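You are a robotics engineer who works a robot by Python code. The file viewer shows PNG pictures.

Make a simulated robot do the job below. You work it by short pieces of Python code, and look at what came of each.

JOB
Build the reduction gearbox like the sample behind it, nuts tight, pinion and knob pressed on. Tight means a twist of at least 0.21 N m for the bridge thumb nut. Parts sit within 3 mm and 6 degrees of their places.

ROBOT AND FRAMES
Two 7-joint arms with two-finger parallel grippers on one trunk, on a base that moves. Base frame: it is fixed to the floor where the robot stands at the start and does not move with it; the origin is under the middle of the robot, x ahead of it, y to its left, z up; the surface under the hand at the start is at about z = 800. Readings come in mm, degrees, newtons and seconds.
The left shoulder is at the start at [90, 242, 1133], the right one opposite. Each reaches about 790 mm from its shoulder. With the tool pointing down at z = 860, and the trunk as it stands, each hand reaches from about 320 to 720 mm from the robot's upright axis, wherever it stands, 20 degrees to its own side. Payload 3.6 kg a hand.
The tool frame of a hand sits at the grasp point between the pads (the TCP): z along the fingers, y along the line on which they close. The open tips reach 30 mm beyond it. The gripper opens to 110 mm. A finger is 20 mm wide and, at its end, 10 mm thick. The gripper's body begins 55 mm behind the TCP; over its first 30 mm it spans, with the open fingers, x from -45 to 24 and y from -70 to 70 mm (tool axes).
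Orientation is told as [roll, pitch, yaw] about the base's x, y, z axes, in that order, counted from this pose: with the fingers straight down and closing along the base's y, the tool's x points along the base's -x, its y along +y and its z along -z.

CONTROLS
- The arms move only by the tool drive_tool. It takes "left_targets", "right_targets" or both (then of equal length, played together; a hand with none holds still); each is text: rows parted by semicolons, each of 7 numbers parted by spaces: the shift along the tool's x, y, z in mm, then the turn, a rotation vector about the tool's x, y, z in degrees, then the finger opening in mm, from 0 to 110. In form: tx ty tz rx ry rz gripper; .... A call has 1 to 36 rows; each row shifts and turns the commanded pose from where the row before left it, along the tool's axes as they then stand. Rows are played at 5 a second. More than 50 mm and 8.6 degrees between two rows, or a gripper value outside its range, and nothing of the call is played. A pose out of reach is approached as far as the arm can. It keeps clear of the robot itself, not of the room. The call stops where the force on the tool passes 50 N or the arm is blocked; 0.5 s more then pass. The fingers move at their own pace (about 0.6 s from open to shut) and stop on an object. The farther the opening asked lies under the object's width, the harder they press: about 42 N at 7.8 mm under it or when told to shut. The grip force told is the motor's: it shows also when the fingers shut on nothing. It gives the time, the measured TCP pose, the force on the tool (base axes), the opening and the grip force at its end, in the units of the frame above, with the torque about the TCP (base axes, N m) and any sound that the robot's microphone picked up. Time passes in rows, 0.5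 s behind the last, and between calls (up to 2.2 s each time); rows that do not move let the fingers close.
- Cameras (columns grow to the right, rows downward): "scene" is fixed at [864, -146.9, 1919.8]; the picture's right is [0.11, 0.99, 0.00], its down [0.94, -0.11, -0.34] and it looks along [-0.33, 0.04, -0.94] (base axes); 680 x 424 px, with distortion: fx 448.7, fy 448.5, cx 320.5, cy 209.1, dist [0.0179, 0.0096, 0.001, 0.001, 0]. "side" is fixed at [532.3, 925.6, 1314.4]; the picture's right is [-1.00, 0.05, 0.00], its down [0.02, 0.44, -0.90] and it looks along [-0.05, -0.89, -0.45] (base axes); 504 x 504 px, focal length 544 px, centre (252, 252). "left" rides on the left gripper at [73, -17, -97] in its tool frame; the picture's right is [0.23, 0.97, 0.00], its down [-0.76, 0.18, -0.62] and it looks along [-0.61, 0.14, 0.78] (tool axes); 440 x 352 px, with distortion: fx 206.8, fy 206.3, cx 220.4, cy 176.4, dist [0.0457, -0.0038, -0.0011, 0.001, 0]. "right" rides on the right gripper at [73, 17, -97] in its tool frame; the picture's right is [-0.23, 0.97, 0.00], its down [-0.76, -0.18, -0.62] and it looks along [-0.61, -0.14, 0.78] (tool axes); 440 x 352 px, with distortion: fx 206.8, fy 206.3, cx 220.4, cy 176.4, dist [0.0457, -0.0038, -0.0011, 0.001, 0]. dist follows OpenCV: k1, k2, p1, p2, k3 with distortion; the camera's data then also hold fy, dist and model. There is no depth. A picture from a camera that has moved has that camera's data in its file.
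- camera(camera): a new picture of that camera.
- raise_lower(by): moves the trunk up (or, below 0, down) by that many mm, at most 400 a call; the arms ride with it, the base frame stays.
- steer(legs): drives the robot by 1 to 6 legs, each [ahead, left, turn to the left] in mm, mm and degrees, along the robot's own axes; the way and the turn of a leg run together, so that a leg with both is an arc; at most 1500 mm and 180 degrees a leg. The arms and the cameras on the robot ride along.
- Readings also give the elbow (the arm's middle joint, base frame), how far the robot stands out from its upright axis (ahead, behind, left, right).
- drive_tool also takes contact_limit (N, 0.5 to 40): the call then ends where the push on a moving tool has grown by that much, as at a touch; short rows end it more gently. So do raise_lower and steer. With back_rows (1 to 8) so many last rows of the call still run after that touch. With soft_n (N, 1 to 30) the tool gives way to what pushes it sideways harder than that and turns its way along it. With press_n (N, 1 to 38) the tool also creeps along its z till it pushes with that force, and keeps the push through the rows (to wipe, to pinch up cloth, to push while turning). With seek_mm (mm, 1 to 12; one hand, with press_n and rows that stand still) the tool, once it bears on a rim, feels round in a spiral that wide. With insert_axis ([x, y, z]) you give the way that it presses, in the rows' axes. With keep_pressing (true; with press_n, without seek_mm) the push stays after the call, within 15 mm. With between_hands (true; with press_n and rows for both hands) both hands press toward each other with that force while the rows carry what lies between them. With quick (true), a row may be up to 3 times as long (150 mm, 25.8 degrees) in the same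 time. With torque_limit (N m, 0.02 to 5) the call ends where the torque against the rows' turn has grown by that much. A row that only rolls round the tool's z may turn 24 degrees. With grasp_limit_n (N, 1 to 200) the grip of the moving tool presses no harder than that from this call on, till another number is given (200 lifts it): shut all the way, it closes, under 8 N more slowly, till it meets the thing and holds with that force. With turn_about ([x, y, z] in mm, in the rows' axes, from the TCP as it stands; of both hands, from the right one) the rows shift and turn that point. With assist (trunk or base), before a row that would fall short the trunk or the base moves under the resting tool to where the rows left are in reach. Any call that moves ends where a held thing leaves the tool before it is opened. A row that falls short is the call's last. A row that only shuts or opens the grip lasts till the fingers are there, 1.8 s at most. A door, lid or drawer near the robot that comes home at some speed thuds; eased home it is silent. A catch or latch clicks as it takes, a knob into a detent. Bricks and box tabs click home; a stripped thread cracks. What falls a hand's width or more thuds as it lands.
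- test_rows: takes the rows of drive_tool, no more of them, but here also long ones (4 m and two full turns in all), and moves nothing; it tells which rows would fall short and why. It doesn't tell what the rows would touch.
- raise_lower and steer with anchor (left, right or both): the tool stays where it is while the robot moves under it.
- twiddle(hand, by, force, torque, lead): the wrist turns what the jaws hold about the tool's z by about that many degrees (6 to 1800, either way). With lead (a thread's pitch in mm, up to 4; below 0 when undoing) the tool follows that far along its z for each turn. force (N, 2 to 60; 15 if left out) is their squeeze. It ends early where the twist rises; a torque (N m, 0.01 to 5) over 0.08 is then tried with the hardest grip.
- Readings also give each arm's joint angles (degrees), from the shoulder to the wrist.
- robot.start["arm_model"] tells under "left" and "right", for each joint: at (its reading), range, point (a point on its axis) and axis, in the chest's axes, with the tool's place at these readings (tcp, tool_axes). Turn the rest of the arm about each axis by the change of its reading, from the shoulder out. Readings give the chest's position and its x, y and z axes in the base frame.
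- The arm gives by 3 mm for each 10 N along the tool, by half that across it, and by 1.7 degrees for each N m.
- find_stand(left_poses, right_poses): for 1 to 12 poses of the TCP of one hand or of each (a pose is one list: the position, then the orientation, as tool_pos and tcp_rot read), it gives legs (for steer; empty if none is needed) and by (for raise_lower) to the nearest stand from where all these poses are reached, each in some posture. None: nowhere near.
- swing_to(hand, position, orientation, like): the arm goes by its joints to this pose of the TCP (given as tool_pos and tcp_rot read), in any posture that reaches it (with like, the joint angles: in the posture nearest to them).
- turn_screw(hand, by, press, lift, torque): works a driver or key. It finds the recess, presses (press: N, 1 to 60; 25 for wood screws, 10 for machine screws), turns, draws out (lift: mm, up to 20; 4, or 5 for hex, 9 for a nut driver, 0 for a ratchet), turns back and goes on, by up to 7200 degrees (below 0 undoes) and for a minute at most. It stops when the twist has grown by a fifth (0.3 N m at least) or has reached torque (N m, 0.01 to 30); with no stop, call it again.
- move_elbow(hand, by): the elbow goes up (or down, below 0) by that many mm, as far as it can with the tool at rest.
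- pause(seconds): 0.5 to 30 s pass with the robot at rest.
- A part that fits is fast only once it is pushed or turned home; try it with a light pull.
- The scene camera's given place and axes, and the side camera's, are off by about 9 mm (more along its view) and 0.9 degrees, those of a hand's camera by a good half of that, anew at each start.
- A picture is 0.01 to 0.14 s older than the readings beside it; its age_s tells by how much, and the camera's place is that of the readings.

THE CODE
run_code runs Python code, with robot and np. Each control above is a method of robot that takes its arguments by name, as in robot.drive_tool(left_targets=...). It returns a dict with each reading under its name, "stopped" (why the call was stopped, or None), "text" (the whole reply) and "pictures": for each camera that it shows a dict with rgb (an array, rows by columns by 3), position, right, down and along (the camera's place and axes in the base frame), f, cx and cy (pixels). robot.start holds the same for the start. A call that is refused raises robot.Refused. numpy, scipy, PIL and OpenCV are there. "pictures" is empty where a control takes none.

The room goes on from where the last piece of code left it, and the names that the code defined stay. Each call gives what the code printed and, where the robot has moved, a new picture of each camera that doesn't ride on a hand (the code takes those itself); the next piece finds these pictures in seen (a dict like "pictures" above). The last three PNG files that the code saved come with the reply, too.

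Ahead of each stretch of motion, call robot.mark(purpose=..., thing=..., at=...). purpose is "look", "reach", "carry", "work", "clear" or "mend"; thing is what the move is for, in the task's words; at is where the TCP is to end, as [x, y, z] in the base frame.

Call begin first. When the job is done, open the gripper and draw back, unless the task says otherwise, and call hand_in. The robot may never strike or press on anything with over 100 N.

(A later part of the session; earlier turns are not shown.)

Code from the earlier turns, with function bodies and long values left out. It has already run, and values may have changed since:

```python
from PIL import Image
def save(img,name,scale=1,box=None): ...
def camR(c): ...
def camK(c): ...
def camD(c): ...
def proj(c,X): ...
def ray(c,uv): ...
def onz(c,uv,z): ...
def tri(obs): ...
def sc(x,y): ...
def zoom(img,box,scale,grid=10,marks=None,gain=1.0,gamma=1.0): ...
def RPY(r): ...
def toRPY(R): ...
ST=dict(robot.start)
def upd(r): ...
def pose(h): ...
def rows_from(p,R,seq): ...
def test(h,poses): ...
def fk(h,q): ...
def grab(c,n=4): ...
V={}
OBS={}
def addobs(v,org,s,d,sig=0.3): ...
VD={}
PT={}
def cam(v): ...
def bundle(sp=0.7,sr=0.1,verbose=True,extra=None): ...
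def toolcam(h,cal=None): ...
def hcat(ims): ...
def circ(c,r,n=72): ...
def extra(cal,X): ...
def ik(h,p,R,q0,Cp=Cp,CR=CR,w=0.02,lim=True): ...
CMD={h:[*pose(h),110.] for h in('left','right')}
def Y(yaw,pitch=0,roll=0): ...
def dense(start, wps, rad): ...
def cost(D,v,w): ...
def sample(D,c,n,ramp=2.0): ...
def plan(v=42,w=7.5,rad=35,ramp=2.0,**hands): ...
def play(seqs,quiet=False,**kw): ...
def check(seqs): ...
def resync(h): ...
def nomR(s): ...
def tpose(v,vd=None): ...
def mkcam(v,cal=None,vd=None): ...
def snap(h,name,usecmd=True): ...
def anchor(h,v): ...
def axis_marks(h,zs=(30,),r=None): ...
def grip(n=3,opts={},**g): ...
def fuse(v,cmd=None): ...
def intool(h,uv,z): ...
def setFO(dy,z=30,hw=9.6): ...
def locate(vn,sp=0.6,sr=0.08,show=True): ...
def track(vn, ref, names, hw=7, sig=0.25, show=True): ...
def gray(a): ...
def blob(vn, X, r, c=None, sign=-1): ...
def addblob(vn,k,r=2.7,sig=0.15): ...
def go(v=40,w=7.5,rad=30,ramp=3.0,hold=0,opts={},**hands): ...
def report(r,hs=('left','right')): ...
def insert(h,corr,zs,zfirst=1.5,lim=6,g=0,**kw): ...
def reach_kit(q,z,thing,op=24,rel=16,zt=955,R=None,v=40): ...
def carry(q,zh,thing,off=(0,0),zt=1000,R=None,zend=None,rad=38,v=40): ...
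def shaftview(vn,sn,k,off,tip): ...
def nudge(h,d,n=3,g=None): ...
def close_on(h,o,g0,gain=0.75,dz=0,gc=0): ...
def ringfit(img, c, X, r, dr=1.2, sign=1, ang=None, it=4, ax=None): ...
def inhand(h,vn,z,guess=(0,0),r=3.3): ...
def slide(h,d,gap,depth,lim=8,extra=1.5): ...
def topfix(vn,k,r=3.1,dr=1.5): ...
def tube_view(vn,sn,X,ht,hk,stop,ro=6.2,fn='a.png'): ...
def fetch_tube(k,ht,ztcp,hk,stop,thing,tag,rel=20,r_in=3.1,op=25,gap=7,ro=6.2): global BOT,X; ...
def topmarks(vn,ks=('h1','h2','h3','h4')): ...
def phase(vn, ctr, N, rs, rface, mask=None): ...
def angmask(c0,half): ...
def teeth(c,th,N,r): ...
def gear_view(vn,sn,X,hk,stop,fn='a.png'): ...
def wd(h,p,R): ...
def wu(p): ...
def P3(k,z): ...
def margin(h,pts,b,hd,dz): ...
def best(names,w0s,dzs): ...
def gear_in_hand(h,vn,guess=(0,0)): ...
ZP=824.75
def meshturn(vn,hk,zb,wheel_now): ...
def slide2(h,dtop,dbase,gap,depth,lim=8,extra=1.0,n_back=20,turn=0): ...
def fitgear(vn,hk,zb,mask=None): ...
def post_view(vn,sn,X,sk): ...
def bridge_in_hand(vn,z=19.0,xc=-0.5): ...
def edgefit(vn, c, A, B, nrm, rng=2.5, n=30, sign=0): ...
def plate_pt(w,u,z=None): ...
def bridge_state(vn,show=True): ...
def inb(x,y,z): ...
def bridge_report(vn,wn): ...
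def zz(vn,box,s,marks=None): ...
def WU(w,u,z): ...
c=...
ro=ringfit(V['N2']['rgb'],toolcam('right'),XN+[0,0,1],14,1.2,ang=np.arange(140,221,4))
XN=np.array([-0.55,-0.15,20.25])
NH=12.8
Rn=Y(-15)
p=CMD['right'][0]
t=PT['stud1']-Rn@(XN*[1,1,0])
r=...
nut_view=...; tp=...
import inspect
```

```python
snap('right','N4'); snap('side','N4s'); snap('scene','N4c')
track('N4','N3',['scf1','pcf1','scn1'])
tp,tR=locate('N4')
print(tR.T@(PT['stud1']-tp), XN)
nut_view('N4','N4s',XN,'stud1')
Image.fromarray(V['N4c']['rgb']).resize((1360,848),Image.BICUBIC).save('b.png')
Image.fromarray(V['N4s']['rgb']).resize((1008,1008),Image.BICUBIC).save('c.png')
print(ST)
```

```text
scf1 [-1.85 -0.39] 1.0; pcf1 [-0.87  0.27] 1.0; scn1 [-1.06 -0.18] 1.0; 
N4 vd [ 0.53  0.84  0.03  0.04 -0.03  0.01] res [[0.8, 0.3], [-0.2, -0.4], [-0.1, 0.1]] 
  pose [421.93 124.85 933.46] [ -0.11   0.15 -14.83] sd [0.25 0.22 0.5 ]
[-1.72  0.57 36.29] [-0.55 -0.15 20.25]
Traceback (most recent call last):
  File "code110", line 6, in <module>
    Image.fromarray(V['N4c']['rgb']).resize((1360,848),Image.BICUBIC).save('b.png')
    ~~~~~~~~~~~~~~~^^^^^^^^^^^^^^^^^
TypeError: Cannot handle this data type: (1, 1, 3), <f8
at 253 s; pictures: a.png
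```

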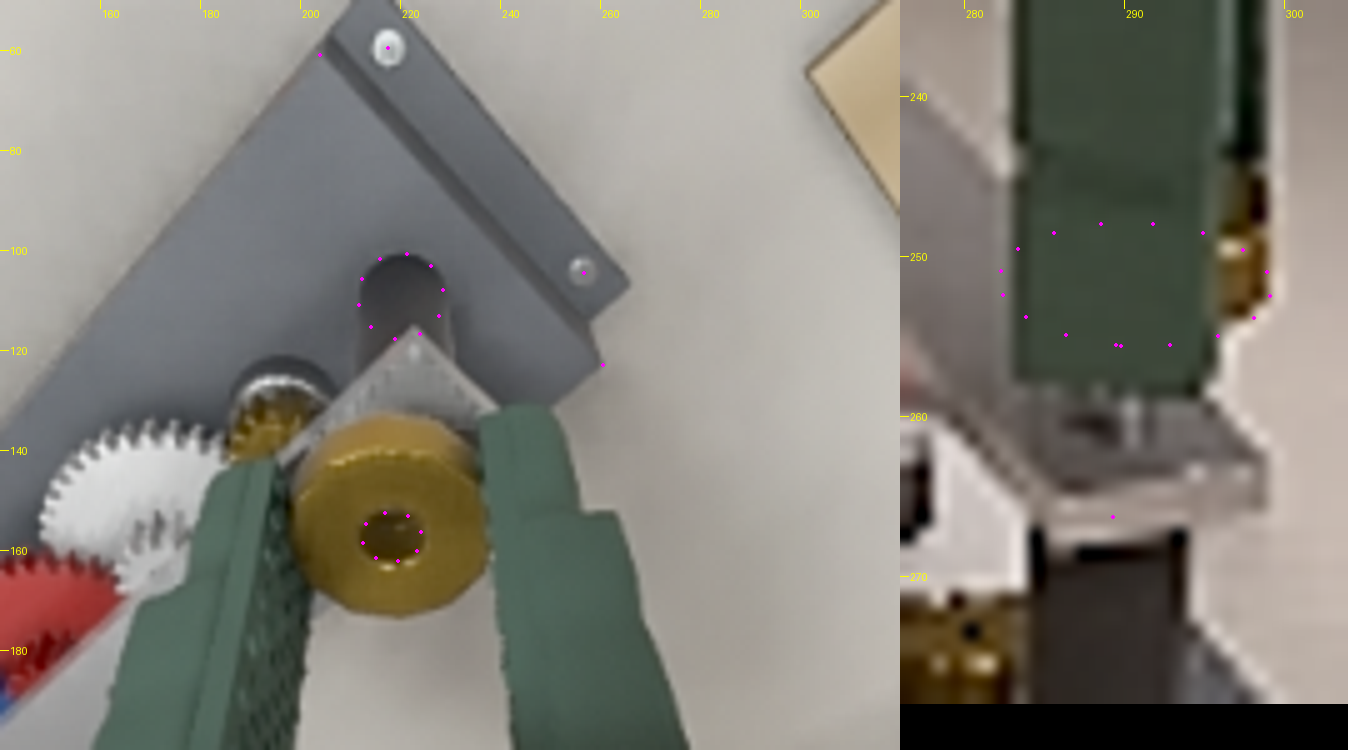

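```python
o=tR.T@(PT['stud1']-tp)-XN
d=tR@np.array([o[0],o[1],0])*0.8
print(d)
robot.mark(purpose='carry',thing='thumb nut',at=[tp[0]+d[0],tp[1]+d[1],928])
z0=CMD['right'][0][2]
r=insert('right',d[:2],[0.8,2,3.2,4.4,5.6,6.8,8,9.2,10.4],lim=3)
print(r['text'])
snap('right','N5',usecmd=False); snap('side','N5s')
track('N5','N3',['scf1','pcf1','scn1'])
tp,tR=locate('N5')
print(tR.T@(PT['stud1']-tp))
print(inhand('right','N5',20.25,XN[:2],r=4))
nut_view('N5','N5s',XN,'stud1')
```

```text
[ 1.05  0.32 -0.  ]
t 255.0 stopped: None
right pos [424.4, 124.9, 926.6] rot [-0.1, 0.2, -14.8] err [ 0.21 -0.62  0.8 ] F [0.7, 1.0, 2.4] T [-0.01, -0.05, 0.02] open 26.4 grip 41.6
t: 255.0
left_tool_pos: [377.4, 368.0, 968.5]
left_tcp_rot: [0.5, -0.2, -51.7]
left_wrist_force: [0.6, -0.4, -0.7]
left_torque: [0.01, -0.01, -0.01]
left_opening: 28.1
left_grasp_force: 0.1
left_joint angles: [100.0, 42.6, -83.1, 82.4, 127.5, -117.3, -16.6]
left_elbow: [93.5, 316.8, 1131.3]
right_tool_pos: [424.4, 124.9, 926.6]
right_tcp_rot: [-0.1, 0.2, -14.8]
right_wrist_force: [0.7, 1.0, 2.4]
right_torque: [-0.01, -0.05, 0.02]
right_opening: 26.4
right_grasp_force: 41.6
right_joint angles: [109.5, 0.7, -102.2, 89.2, -109.2, 93.2, -62.4]
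right_elbow: [587.4, -108.6, 1172.1]
right joints allow a turn about the tool's z of: [260.0, -110.0]
trunk travel left (down, up): [-250.0, 513.0]
robot x, y, heading: [145.0, -232.0, 44.2]
stands out: [638.0, 279.0, 501.0, 299.0]
chest position: [199.0, -181.3, 1137.0]
chest axes: [[0.7062, 0.6803, -0.1964], [-0.6938, 0.7201, -0.0003], [0.1412, 0.1365, 0.9805]]
scf1 [-0.52 -0.07] 0.95; pcf1 [0.39 0.75] 0.99; scn1 [0.3  0.55] 0.99; 
N5 vd [-0.38  0.04 -0.07  0.01  0.    0.  ] res [[0.6, 0.5], [-0.3, -0.4], [-0.1, -0.1]] 
  pose [423.61 125.24 925.98] [ -0.07   0.15 -14.78] sd [0.25 0.21 0.5 ]
[-0.17 -0.27 28.82]
in hand [-0.44 -0.04 20.25] r 4.06 rms 0.12
[-0.44 -0.04 20.25]
at 255 s; pictures: scene, side, a.png
```

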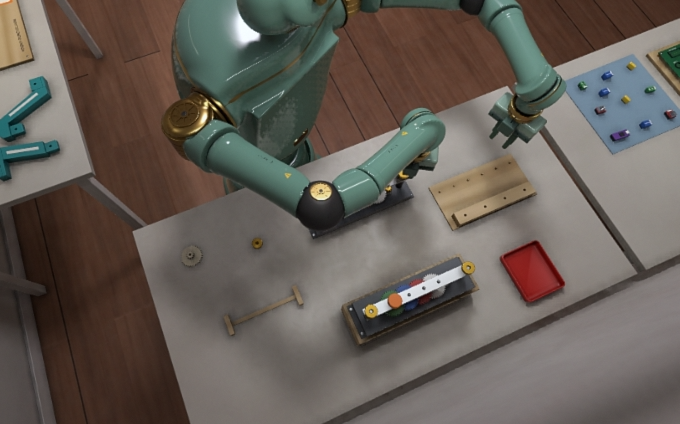

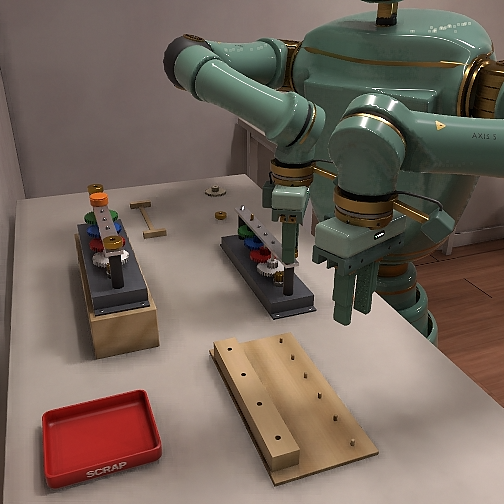

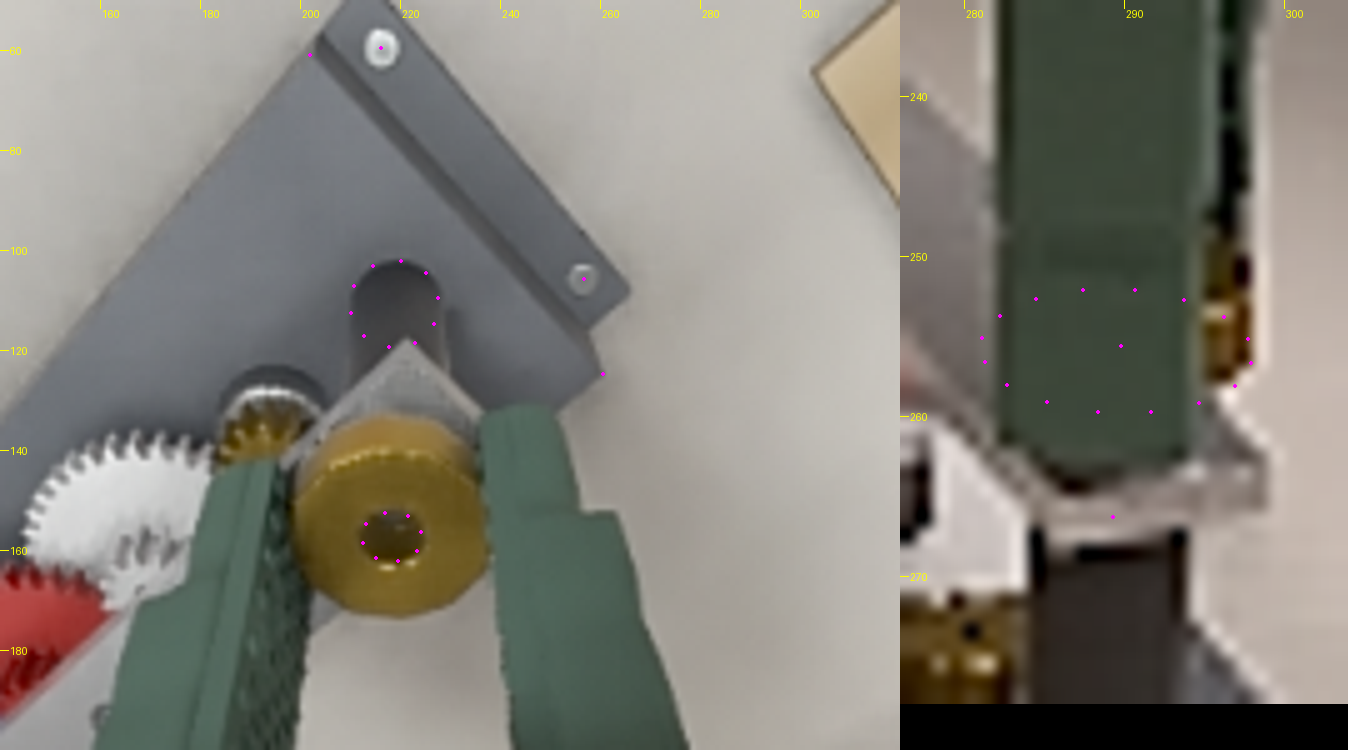

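```python
robot.mark(purpose='work',thing='thumb nut',at=[423.6,124.9,925])
rows=';'.join('0 0 0 0 0 %g 0'%a for a in [8,16,20,22,22,22,22,22,22,22,18,14,8,0,0])
r=upd(robot.drive_tool(right_targets=rows,press_n=3,torque_limit=0.15))
print(r['text'])
snap('right','N6',usecmd=False); snap('side','N6s')
print(tpose('N6')[0],toRPY(tpose('N6')[1]))
tp,tR=tpose('N6')
nut_view('N6','N6s',XN,'stud1')
```

```text
t: 258.2
left_tool_pos: [377.4, 367.9, 968.6]
left_tcp_rot: [0.5, -0.2, -51.7]
left_wrist_force: [-0.9, -0.2, 0.3]
left_mean force: [0.41, 0.29, 0.34]
left_torque: [-0.01, -0.02, -0.01]
left_opening: 28.1
left_grasp_force: 0.2
left_joint angles: [100.0, 42.6, -83.1, 82.4, 127.5, -117.3, -16.6]
left_elbow: [93.5, 316.8, 1131.3]
right_tool_pos: [425.0, 123.6, 924.4]
right_tcp_rot: [0.0, 0.1, 107.2]
right_wrist_force: [0.7, 2.8, 4.9]
right_mean force: [-0.84, 1.79, 2.12]
right_torque: [0.02, 0.02, 0.04]
right_opening: 26.4
right_grasp_force: 41.8
right_joint angles: [91.0, 1.2, -81.6, 89.1, -142.2, 121.3, 161.5]
right_elbow: [588.7, -112.2, 1080.4]
right joints allow a turn about the tool's z of: [20.0, -350.0]
trunk travel left (down, up): [-250.0, 513.0]
robot x, y, heading: [145.0, -232.0, 44.2]
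stands out: [638.0, 279.0, 501.0, 297.0]
chest position: [198.9, -181.4, 1137.0]
chest axes: [[0.7063, 0.6802, -0.1962], [-0.6937, 0.7203, -0.0004], [0.1411, 0.1364, 0.9806]]
[424.08 124.73 925.23] [  0.02   0.14 107.17]
at 258 s; pictures: scene, side, a.png
```

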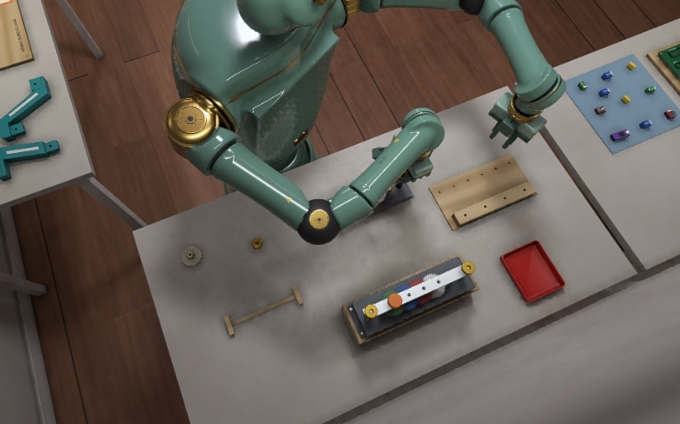

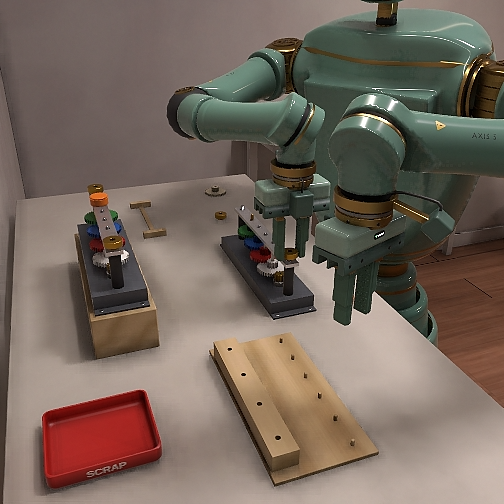

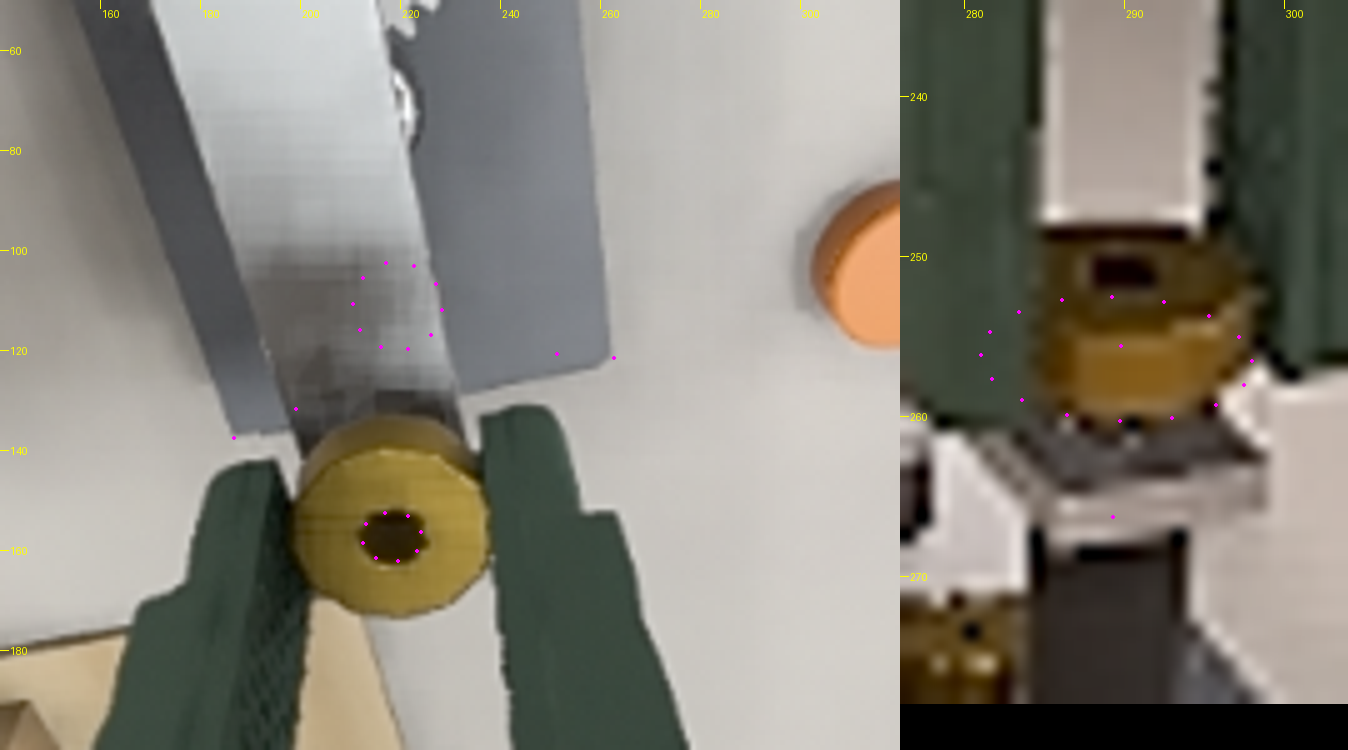

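```python
robot.mark(purpose='work',thing='thumb nut',at=[423.6,124.9,921.5])
r=upd(robot.twiddle(hand='right',by=1800,force=15,torque=0.3,lead=1.25))
print(r['text']); print({k:v for k,v in r.items() if k not in('pictures','text') and not k.startswith(('left','right'))})
snap('right','N7',usecmd=False); snap('side','N7s')
tp,tR=tpose('N7'); print(tp,toRPY(tR))
nut_view('N7','N7s',XN,'stud1')
```

```text
t: 325.6
left_tool_pos: [377.5, 367.9, 968.5]
left_tcp_rot: [0.5, -0.2, -51.7]
left_wrist_force: [-0.5, 0.3, -0.2]
left_mean force: [0.05, -0.13, -0.24]
left_torque: [0.0, -0.03, 0.02]
left_opening: 28.1
left_grasp_force: 0.0
left_joint angles: [100.0, 42.6, -83.1, 82.4, 127.5, -117.3, -16.6]
left_elbow: [93.5, 316.8, 1131.3]
right_tool_pos: [423.9, 125.3, 923.5]
right_tcp_rot: [-0.2, 0.4, 106.0]
right_wrist_force: [-0.1, 0.5, 0.9]
right_mean force: [-0.35, 0.17, -0.12]
right_torque: [-0.03, 0.02, -0.02]
right_opening: 41.5
right_grasp_force: 0.0
right_joint angles: [102.6, 1.3, -95.0, 88.9, -120.8, 103.2, 173.1]
right_elbow: [589.0, -106.8, 1137.7]
trunk travel left (down, up): [-250.0, 513.0]
robot x, y, heading: [145.0, -232.0, 44.2]
stands out: [638.0, 279.0, 501.0, 298.0]
chest position: [199.1, -181.4, 1136.9]
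chest axes: [[0.7062, 0.6802, -0.1964], [-0.6938, 0.7202, -0.0002], [0.1413, 0.1364, 0.9805]]
fingers rolled: 1080.0
strokes: 7
{'stopped': None, 't': 325.6, 'trunk travel left (down, up)': [-250.0, 513.0], 'robot x, y, heading': [145.0, -232.0, 44.2], 'stands out': [638.0, 279.0, 501.0, 298.0], 'chest position': [199.1, -181.4, 1136.9], 'chest axes': [[0.7062, 0.6802, -0.1964], [-0.6938, 0.7202, -0.0002], [0.1413, 0.1364, 0.9805]], 'fingers rolled': 1080.0, 'strokes': 7}
[422.87 125.27 923.36] [ -0.2    0.45 106.02]
at 326 s; pictures: scene, side, a.png
```

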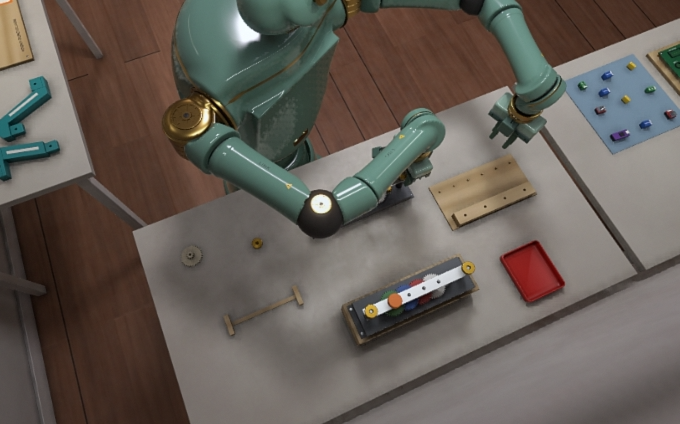

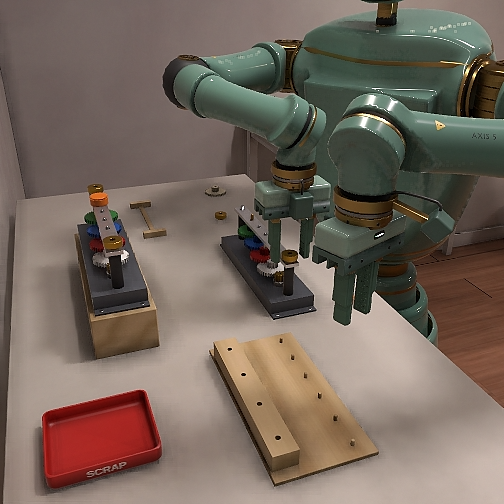

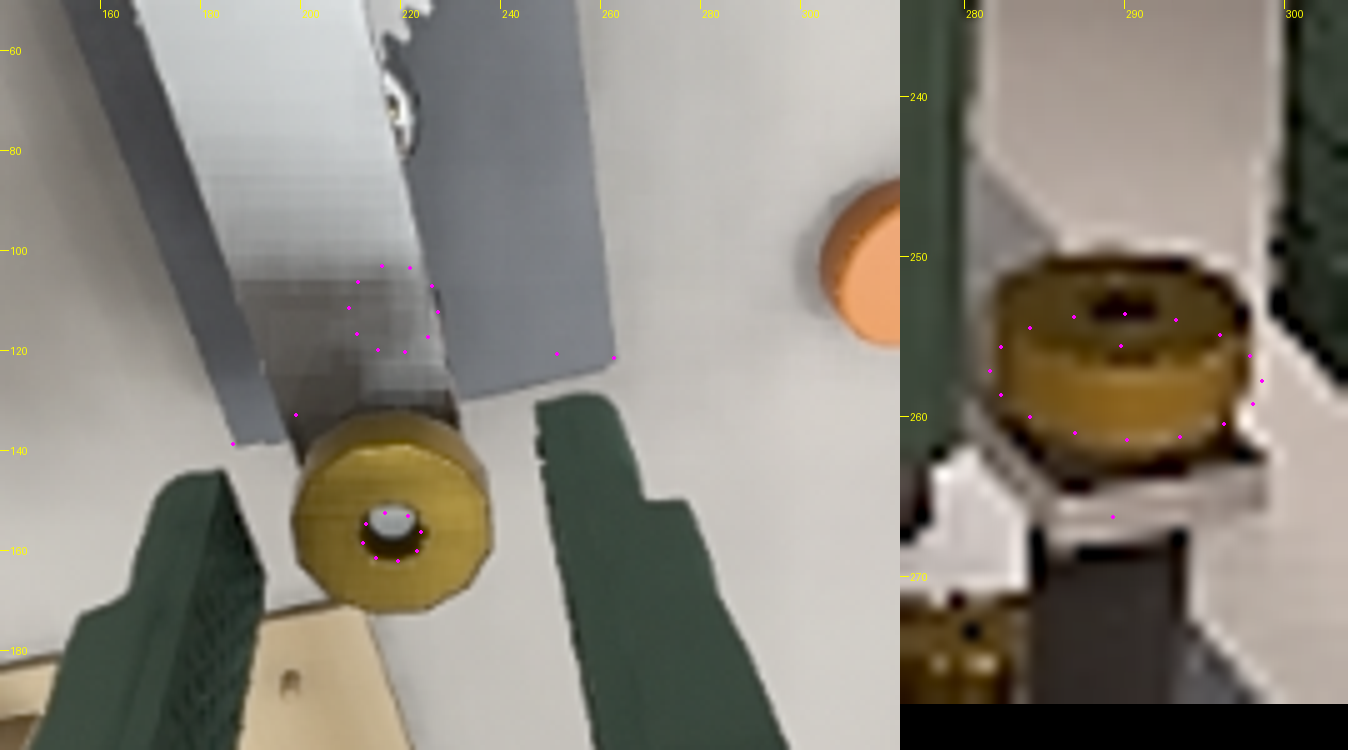

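```python
robot.mark(purpose='work',thing='thumb nut',at=[423.6,124.9,922.5])
r=upd(robot.twiddle(hand='right',by=900,force=15,torque=0.3,lead=1.25))
print('\n'.join(l for l in r['text'].split('\n') if not l.startswith(('left','chest','trunk','stands','robot'))), r['stopped'])
snap('right','N8',usecmd=False); snap('side','N8s')
tp,tR=tpose('N8'); print(tp,toRPY(tR))
nut_view('N8','N8s',XN,'stud1')
```

```text
t: 377.1
right_tool_pos: [424.0, 125.4, 923.7]
right_tcp_rot: [-0.5, -0.3, -68.5]
right_wrist_force: [0.4, -0.3, 0.7]
right_mean force: [-0.37, 0.24, -0.07]
right_torque: [0.01, -0.02, -0.01]
right_opening: 40.1
right_grasp_force: 0.0
right_joint angles: [114.6, -1.0, -108.6, 88.8, -99.9, 85.6, -7.3]
right_elbow: [576.7, -103.0, 1195.1]
fingers rolled: 401.0
strokes: 6
stopped: the twist at the wrist rose to the torque asked for the twist at the wrist rose to the torque asked for
[423.29 124.92 922.97] [ -0.51  -0.3  -68.55]
at 377 s; pictures: scene, side, a.png
```

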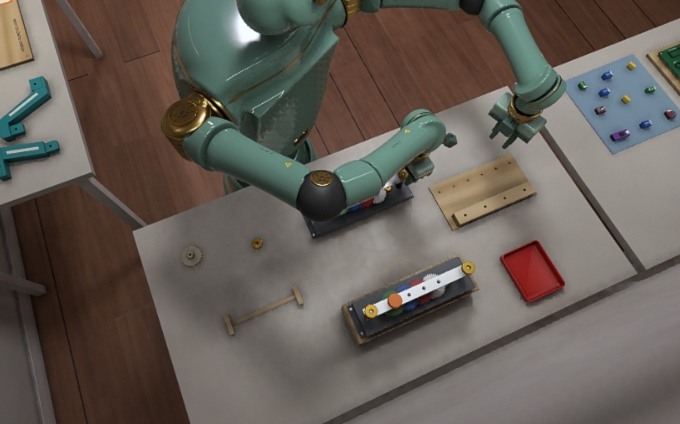

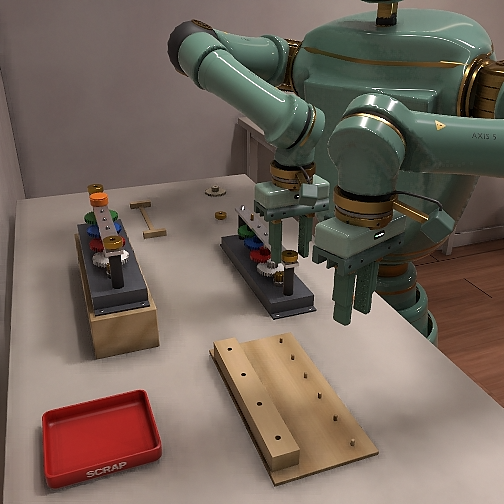

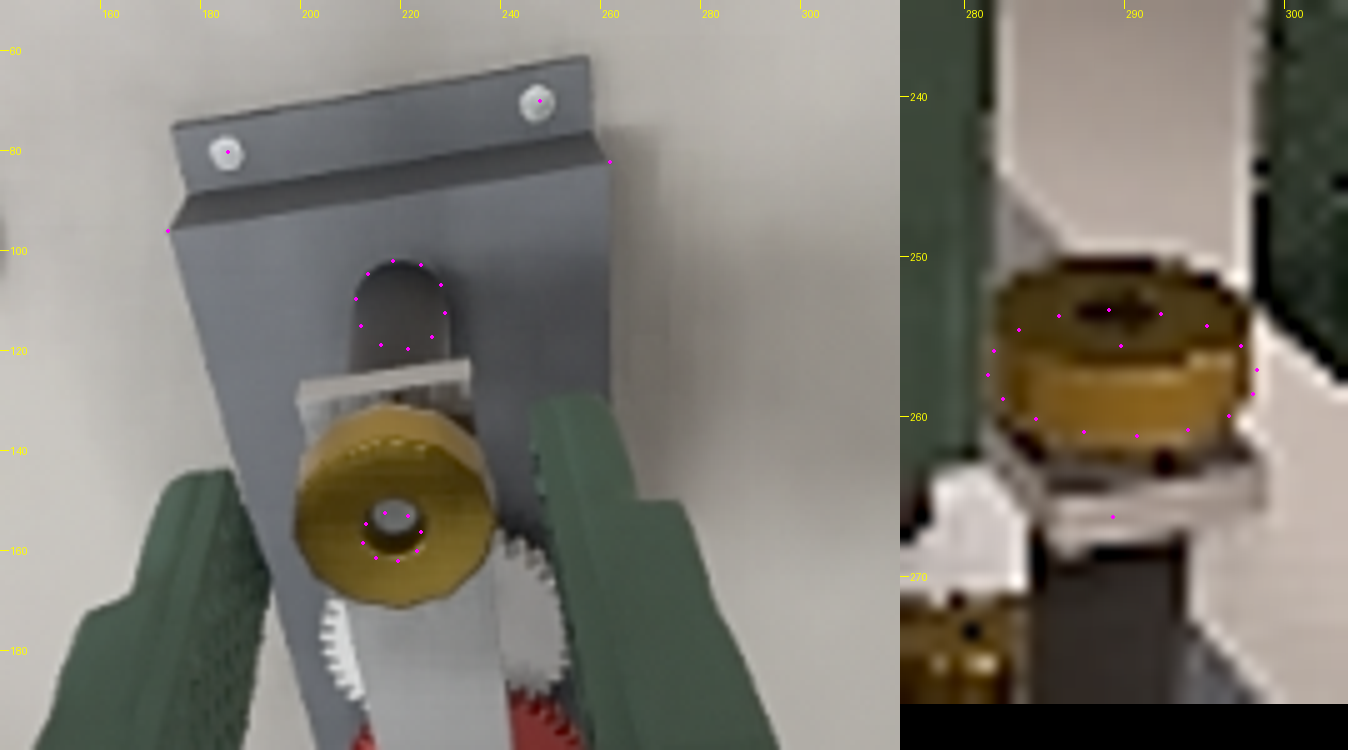

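```python
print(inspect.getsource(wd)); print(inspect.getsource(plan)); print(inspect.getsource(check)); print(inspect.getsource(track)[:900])
track('N8','N3',['scf1','pcf1','scn1','pcn1'])
tp,tR=locate('N8')
# nut top: bore ring assuming stud axis
for z in (899,900,901,902):
    X,rr,e=ringfit(V['N8']['rgb'],cam('N8'),[*PT['stud1'][:2],z],4.05)
    print(z,X-PT['stud1'],rr,e)
for nm,p in (('nut1',[535.9,-263.9,832]),('nut1up',[535.9,-263.9,950]),('stud0',[492,-99.8,922]),('knob',[321.9,116.4,832]),('h1',[475.9,-46.2,922])):
    print(nm,wd('left',np.array(p),Y(-45)),wd('right',np.array(p),Y(0)))
```

```text
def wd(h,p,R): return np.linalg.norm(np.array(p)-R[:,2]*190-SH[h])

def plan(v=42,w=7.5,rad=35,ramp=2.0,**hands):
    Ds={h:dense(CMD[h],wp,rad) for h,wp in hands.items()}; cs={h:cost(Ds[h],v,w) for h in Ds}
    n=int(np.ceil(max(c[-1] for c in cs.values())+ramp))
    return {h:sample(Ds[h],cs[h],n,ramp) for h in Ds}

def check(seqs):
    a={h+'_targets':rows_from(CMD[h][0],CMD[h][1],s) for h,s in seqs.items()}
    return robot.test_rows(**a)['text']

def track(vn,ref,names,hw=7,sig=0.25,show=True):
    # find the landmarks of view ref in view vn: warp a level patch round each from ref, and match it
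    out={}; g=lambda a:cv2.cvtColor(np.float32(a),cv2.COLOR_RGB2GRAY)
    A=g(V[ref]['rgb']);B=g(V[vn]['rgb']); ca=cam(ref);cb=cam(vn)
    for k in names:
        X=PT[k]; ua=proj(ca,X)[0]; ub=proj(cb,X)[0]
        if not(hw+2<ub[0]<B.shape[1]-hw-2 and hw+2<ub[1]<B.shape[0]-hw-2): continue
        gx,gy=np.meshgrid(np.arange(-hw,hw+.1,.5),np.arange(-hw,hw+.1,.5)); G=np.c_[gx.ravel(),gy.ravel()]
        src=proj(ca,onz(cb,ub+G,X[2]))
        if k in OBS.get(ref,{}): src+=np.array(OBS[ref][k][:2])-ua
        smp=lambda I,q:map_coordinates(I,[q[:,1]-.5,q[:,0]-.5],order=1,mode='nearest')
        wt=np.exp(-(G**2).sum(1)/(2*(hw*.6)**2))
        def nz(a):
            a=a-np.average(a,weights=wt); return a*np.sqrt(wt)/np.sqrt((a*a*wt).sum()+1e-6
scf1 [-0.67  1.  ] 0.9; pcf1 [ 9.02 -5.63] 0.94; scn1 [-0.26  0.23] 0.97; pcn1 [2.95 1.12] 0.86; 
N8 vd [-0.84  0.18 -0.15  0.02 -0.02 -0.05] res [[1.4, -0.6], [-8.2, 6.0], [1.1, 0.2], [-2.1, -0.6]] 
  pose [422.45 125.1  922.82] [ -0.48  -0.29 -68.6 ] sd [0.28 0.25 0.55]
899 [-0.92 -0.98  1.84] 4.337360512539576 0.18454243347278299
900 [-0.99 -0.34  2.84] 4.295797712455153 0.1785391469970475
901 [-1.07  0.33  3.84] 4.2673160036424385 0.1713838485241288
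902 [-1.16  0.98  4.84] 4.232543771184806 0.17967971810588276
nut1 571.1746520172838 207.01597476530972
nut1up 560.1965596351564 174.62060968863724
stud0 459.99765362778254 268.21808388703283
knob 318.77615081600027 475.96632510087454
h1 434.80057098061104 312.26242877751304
at 377 s; pictures: none, as the robot has not moved
```

```python
VD.pop('N8',None)
tp,tR=tpose('N8')
CMD['right']=[np.array([423.5,125.1,923.3]),pose('right')[1],40.0]
def longrows(h,wps):
    return rows_from(CMD[h][0],CMD[h][1],[(np.array(p,float),R,g) for p,R,g in wps])
pr=CMD['right'][0]; pl=CMD['left'][0]
for yl in (-45,-20,-70,0):
    L=[(pl,Y(-52),28),(pl,Y(-52),28),([400,200,990],Y(-45),40),([535.9,-263.9,980],Y(yl),40),([535.9,-263.9,832],Y(yl),40),([535.9,-263.9,950],Y(yl),40),([492,-99.8,950],Y(yl),40),([492,-99.8,922],Y(yl),40)]
    Rr=[(pr+[0,0,50],Y(-68),40),([680,-150,980],Y(-20),40),([720,-480,970],Y(0),40)]+[([720,-480,970],Y(0),40)]*5
    t=robot.test_rows(left_targets=longrows('left',L),right_targets=longrows('right',Rr))['text']
    print(yl,t,'\n')
for yr in (0,45,90):
    Rr=[(pr+[0,0,50],Y(-68),40),([600,-100,970],Y(yr/2),40),([535.9,-263.9,900],Y(yr),40),([535.9,-263.9,832],Y(yr),40),([535.9,-263.9,950],Y(yr),40),([492,-99.8,950],Y(yr),40),([492,-99.8,922],Y(yr),40)]
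    print(yr,robot.test_rows(right_targets=longrows('right',Rr))['text'],'\n')
print(robot.find_stand(right_poses=[[535.9,-263.9,832,0,0,45],[535.9,-263.9,950,0,0,45],[492,-99.8,950,0,0,45],[492,-99.8,922,0,0,45]]))
```

```text
-45 left hand would fall short: row 4, 5, 6, 7 (row 4: joint 2 at its end (1 is at the shoulder); short by 115.0 mm and 0.0 degrees; the last pose is in reach with the trunk moved by 50.0 mm; with assist the robot looks for a place from which the rows are in reach) 

-20 left hand would fall short: row 4, 5, 6, 7 (row 4: joint 2 at its end (1 is at the shoulder); short by 115.0 mm and 6.0 degrees; the last pose is in reach with the trunk moved by 50.0 mm; with assist the robot looks for a place from which the rows are in reach) 

-70 left hand would fall short: row 4, 5, 6, 7 (row 4: joint 2 at its end (1 is at the shoulder); short by 115.0 mm and 6.0 degrees; another posture of the arm reaches the last pose; with assist the robot looks for a place from which the rows are in reach) 

0 left hand would fall short: row 4, 5, 6, 7 (row 4: joint 2 at its end (1 is at the shoulder); short by 115.0 mm and 11.0 degrees; the last pose is in reach with the trunk moved by 50.0 mm; with assist the robot looks for a place from which the rows are in reach) 

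0 right hand would fall short: row 3, 4, 5, 6 (row 3: joint 4 at its end (1 is at the shoulder); short by 92.0 mm and 0.0 degrees; another posture of the arm reaches the last pose; with assist the robot looks for a place from which the rows are in reach) 

45 right hand would fall short: row 3, 4, 5, 6 (row 3: joint 4 at its end (1 is at the shoulder); short by 88.0 mm and 11.0 degrees; another posture of the arm reaches the last pose; with assist the robot looks for a place from which the rows are in reach) 

90 right hand would fall short: row 3, 4, 5, 6 (row 3: joint 4 at its end (1 is at the shoulder); short by 91.0 mm and 21.0 degrees; another posture of the arm reaches the last pose; with assist the robot looks for a place from which the rows are in reach) 

{'stopped': None, 'text': 'legs: [[-75.0, 0.0, 0.0]]\nby: 0.0', 'legs': [[-75.0, 0.0, 0.0]], 'by': 0.0, 'pictures': {}}
at 377 s; pictures: scene, side
```

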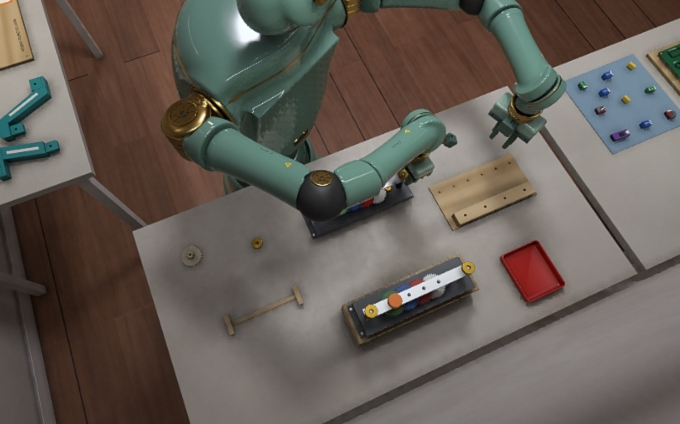

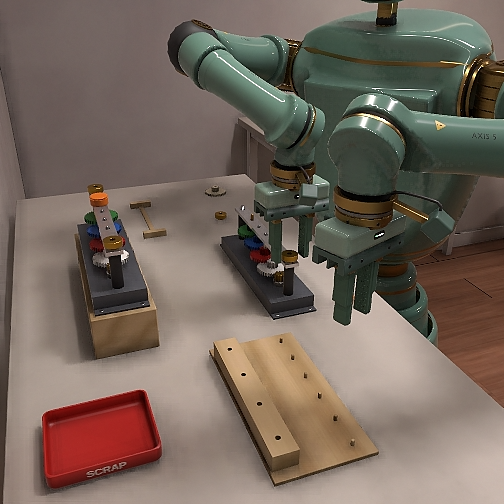

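```python
c=cam('N4c')
print(onz(c,np.array([[92,178],[62,10],[0,205],[133,229]]),800), onz(c,np.array([[140,225],[103,57]]),0))
print({k:list(OBS[k]) for k in OBS if any(n in OBS[k] for n in('scn0','scf0','pcn0','pcf0'))})
print([ (k,V[k]['name'],np.round(tpose(k)[0]),np.round(toRPY(tpose(k)[1])[2])) for k in OBS if k in V and V[k]['name'] in('left','right') and any(n in OBS[k] for n in('scn0','scf0'))])
hd=np.radians(44.2); B=130*np.array([np.cos(hd),np.sin(hd),0])
n1=PT['nut1']*[1,1,0]; s0=PT['stud0']*[1,1,0]
for yr,ys in ((10,40),(20,50),(0,30)):
    Rr=[(pr+[0,0,50],Y(-68),40),(n1+B+[0,0,950],Y(yr),40),(n1+B+[0,0,832],Y(yr),40),(n1+B+[0,0,950],Y(yr),40),(s0+B+[0,0,950],Y(ys),40),(s0+B+[0,0,922],Y(ys),40)]
    print(yr,robot.test_rows(right_targets=longrows('right',Rr))['text'],'\n')
L=[(PT['knob']*[1,1,0]+B+[0,0,950],Y(-45),40),(PT['knob']*[1,1,0]+B+[0,0,832],Y(-45),40),(PT['knob']*[1,1,0]+B+[0,0,950],Y(-45),40),(PT['h1']*[1,1,0]+B+[0,0,950],Y(-45),40),(PT['h1']*[1,1,0]+B+[0,0,920],Y(-45),40)]
Rr=[(pr+[0,0,50],Y(-68),40),([760,-150,970],Y(0),40)]+[([760,-350,970],Y(0),40)]*3
print(robot.test_rows(left_targets=longrows('left',L),right_targets=longrows('right',Rr))['text'])
```

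```text
[[ 297.32 -700.03  800.  ]
 [-298.73 -822.86  800.  ]
 [ 349.89 -934.31  800.  ]
 [ 457.62 -585.79  800.  ]] [[  152.71  -866.97     0.  ]
 [ -791.87 -1073.34     0.  ]]
{'left0': ['h1', 'h2', 'h3', 'h4', 'mot', 'stud1', 'pcn0', 'pcf0', 'pcn1', 'pcf1', 'scn1', 'scf1', 'pinion', 'sp3', 'sp1', 'sp4', 'sp2', 'post1', 's1b', 's2b', 's3b', 's4b', 's1t', 's2t', 's3t', 's4t', 'kbn0', 'kbn1'], 'right0': ['h1', 'h2', 'h3', 'h4', 'stud0', 'scn0', 'scf0', 'pcn0', 'pcf0', 'pinion', 'nut1', 'beige', 'br0', 'br1', 'br2', 'br3', 'br4', 'br5', 'motor'], 'side0': ['h1', 'h2', 'h3', 'h4', 'mot', 'stud0', 'stud1', 'pcf0', 'pcn0', 'pcf1', 'pcn1', 'scf1', 'scn1', 'white', 'knob', 'nut1', 'pinion', 'sp3', 'sp1', 'sp4', 'sp2', 'post1', 'post2', 's1t', 's2t', 's3t', 's4t', 's1b', 's2b', 's3b', 's4b', 'kbn1', 'kbn0', 'nut2', 'blue', 'beige', 'green', 'br0', 'br1', 'br2', 'br3', 'br4', 'br5', 'Snut0', 'Snut1', 'Sknob', 'Ss2', 'Ss3', 'Ss4', 'red', 'mpin'], 'scene0': ['h1', 'h2', 'h3', 'h4', 'mot', 'stud0', 'stud1', 'scn0', 'scf0', 'white', 'knob', 'pinion', 'pcf0', 'motor', 'beige', 'blue', 'green', 'nut1', 'nut2', 'br0', 'br1', 'br2', 'br3', 'br4', 'br5', 'sp3', 'sp1', 'sp4', 'sp2', 'post1', 'post2', 's1t', 's2t', 's3t', 's4t', 's1b', 's2b', 's3b', 's4b', 'Snut0', 'Snut1', 'Sknob', 'Ss2', 'Ss3', 'Ss4', 'red'], 'P3': ['pcf0']}
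[('right0', 'right', array([ 437., -185., 1111.]), np.float64(0.0))]
10 every row is in reach 

20 every row is in reach 

0 every row is in reach 

left hand would fall short: row 1 (row 1: the arm would meet the other arm; short by 23.0 mm and 1.0 degrees; the last pose is in reach with the trunk moved by 100.0 mm; with assist the robot looks for a place from which the rows are in reach)
right hand would fall short: row 1 (row 1: the arm would meet the other arm; short by 7.0 mm and 0.0 degrees; another posture of the arm reaches the last pose; with assist the robot looks for a place from which the rows are in reach)
at 377 s; pictures: scene, side
```

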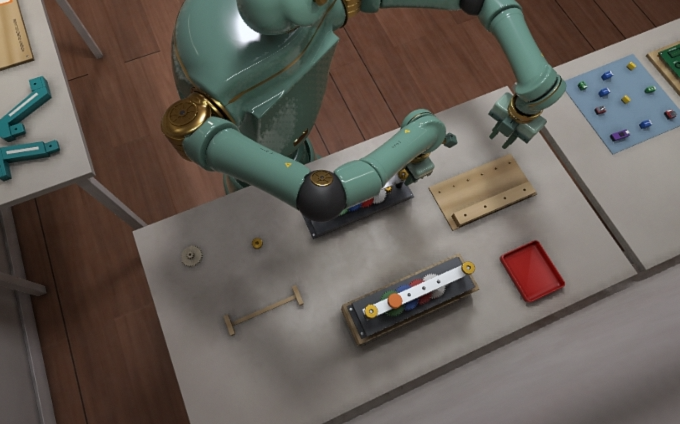

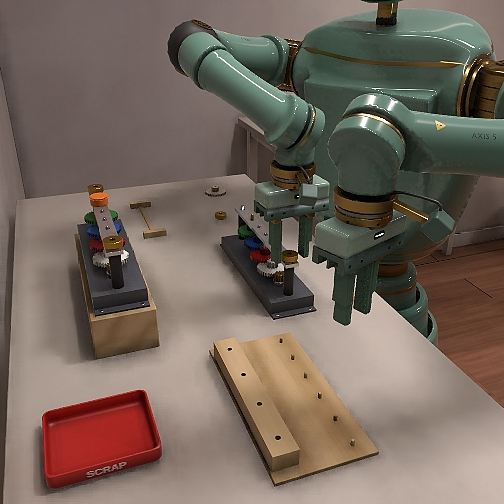

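```python
B=120*np.array([np.cos(hd),np.sin(hd),0])
robot.mark(purpose='reach',thing='second thumb nut',at=[535.9,-263.9,880])
r=go(right=[([423.5,125.1,972],None,None),([555,-75,972],Y(-5),42),(n1+B+[0,0,880],Y(20),42)],rad=30,v=42)
if r is not None and r['stopped'] is None:
    p_before=pose('right')[0].copy(); pl_before=pose('left')[0].copy()
    r=upd(robot.steer(legs=[[-120,0,0]]))
    print(r['text'])
    snap('right','M1',usecmd=False); snap('left','M1l',usecmd=False)
    tp,tR=tpose('M1'); print(tp,toRPY(tR))
    zoom(V['M1']['rgb'],(0,0,440,352),2.5,20,marks=list(proj(cam('M1'),circ(PT['nut1'],14,12)))+list(proj(cam('M1'),[PT[k] for k in('scn0','scf0','pcn0','pcf0','stud0')]))).save('a.png')
```

```text
t 381.0 stopped: None
right pos [621.4, -181.9, 878.4] rot [0.2, 0.1, 19.8] err [-0.53 -1.65 -1.6 ] F [0.0, 0.3, 0.7] T [0.01, -0.02, 0.02] open 41.3 grip 0.1
t: 382.5
left_tool_pos: [291.3, 282.6, 968.8]
left_tcp_rot: [0.5, -0.2, -51.7]
left_wrist_force: [0.0, 0.6, 0.1]
left_torque: [0.02, -0.02, 0.0]
left_opening: 28.1
left_grasp_force: 0.1
left_joint angles: [99.4, 42.5, -83.4, 82.0, 126.8, -116.4, -17.4]
left_elbow: [5.1, 231.2, 1135.7]
right_tool_pos: [534.0, -265.5, 880.1]
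right_tcp_rot: [0.2, 0.0, 19.7]
right_wrist_force: [0.4, -0.1, -0.7]
right_torque: [0.02, -0.02, -0.03]
right_opening: 41.3
right_grasp_force: 0.0
right_joint angles: [118.6, 68.5, -125.0, 131.9, -122.5, 85.2, -117.9]
right_elbow: [584.3, -535.9, 1162.2]
trunk travel left (down, up): [-255.0, 509.0]
robot x, y, heading: [61.5, -314.0, 44.0]
stands out: [637.0, 310.0, 500.0, 595.0]
chest position: [110.3, -266.5, 1141.1]
chest axes: [[0.707, 0.6809, -0.1909], [-0.6937, 0.7203, 0.0], [0.1376, 0.1324, 0.9816]]
[ 533.83 -264.77  880.04] [ 0.23 -0.02 19.75]
at 382 s; pictures: scene, side, a.png
```

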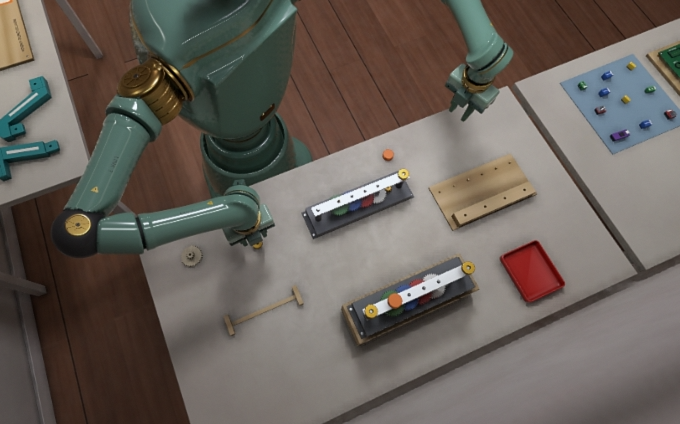

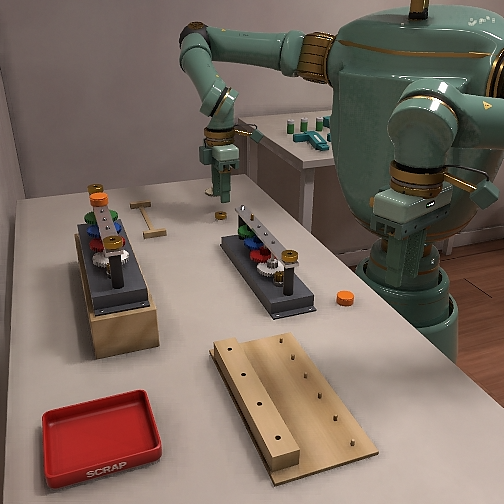

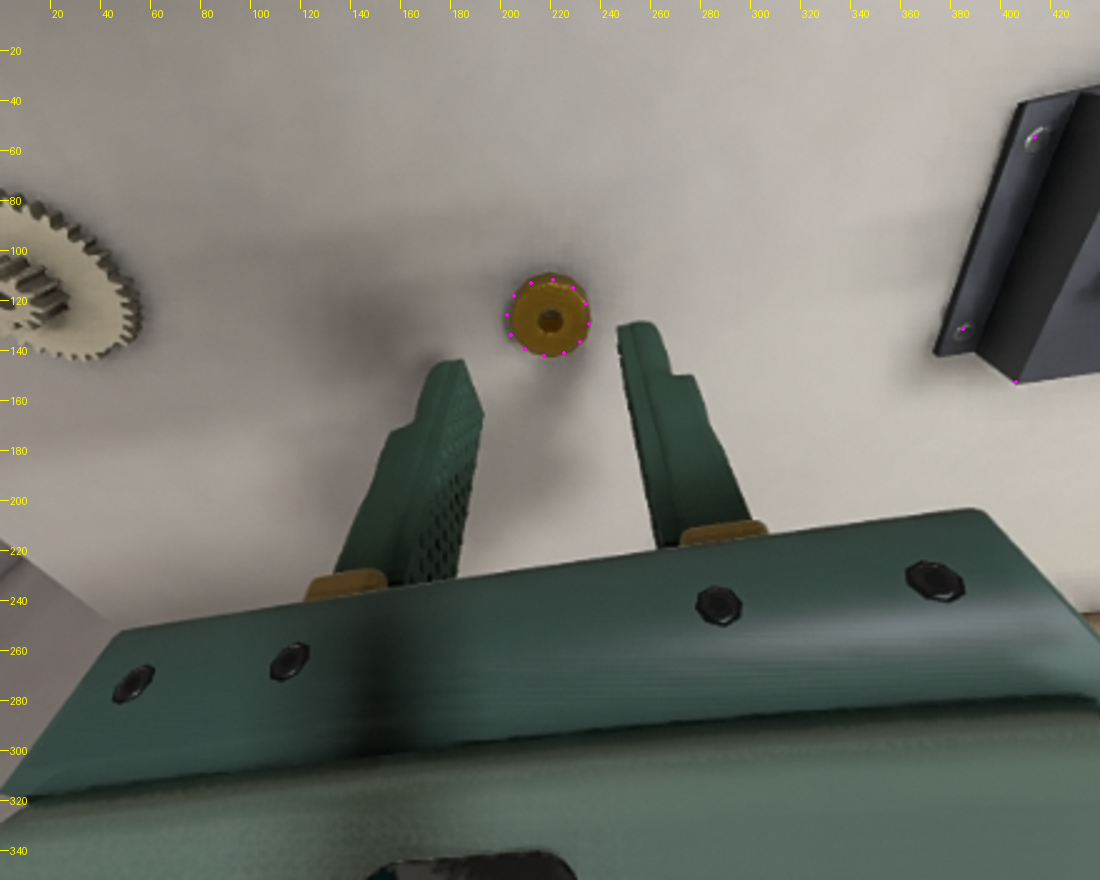

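```python
CMD['left'][0]=pose('left')[0].copy(); CMD['left'][1]=pose('left')[1]
CMD['right'][0]=tp.copy(); CMD['right'][1]=Y(20)
o,e=topfix('M1','nut1',r=4.05,dr=1.5)
q=tp+tR@o; print(q)
robot.mark(purpose='reach',thing='second thumb nut',at=[q[0],q[1],832])
r=go(right=[([q[0],q[1],850],None,42),([q[0],q[1],832.3],None,42)],rad=10,v=20,hold=1)
snap('right','M2',usecmd=False); tp,tR=tpose('M2'); print(tp)
o,e=topfix('M2','nut1',r=4.05,dr=1.5)
X2,r2,e2=ringfit(V['M2']['rgb'],toolcam('right'),o,14,dr=1.5,ang=np.arange(100,261,5)); print(X2,r2,e2)
zoom(V['M2']['rgb'],(140,90,300,210),6,20,marks=list(proj(toolcam('right'),circ(o,4,8)))+list(proj(toolcam('right'),circ(o,14,16)))).save('a.png')
```

```text
nut1 expected [-2.21 -0.16 68.28] seen [-3.06  0.62 68.28] r 4.03 rms 0.07
[ 536.43 -262.89  811.76]
t 384.0 stopped: None
right pos [538.4, -264.4, 831.4] rot [0.1, 0.1, 19.7] err [ 1.97 -1.51 -0.9 ] F [-0.3, -0.1, 0.1] T [-0.01, -0.01, 0.01] open 41.3 grip 0.0
[ 537.81 -263.6   831.93]
nut1 expected [ 1.87  0.29 20.17] seen [ 1.58  0.03 20.17] r 4.06 rms 0.10
[ 2.01  0.27 20.17] 14.102500131869627 0.24375206885465023
at 384 s; pictures: scene, side, a.png
```

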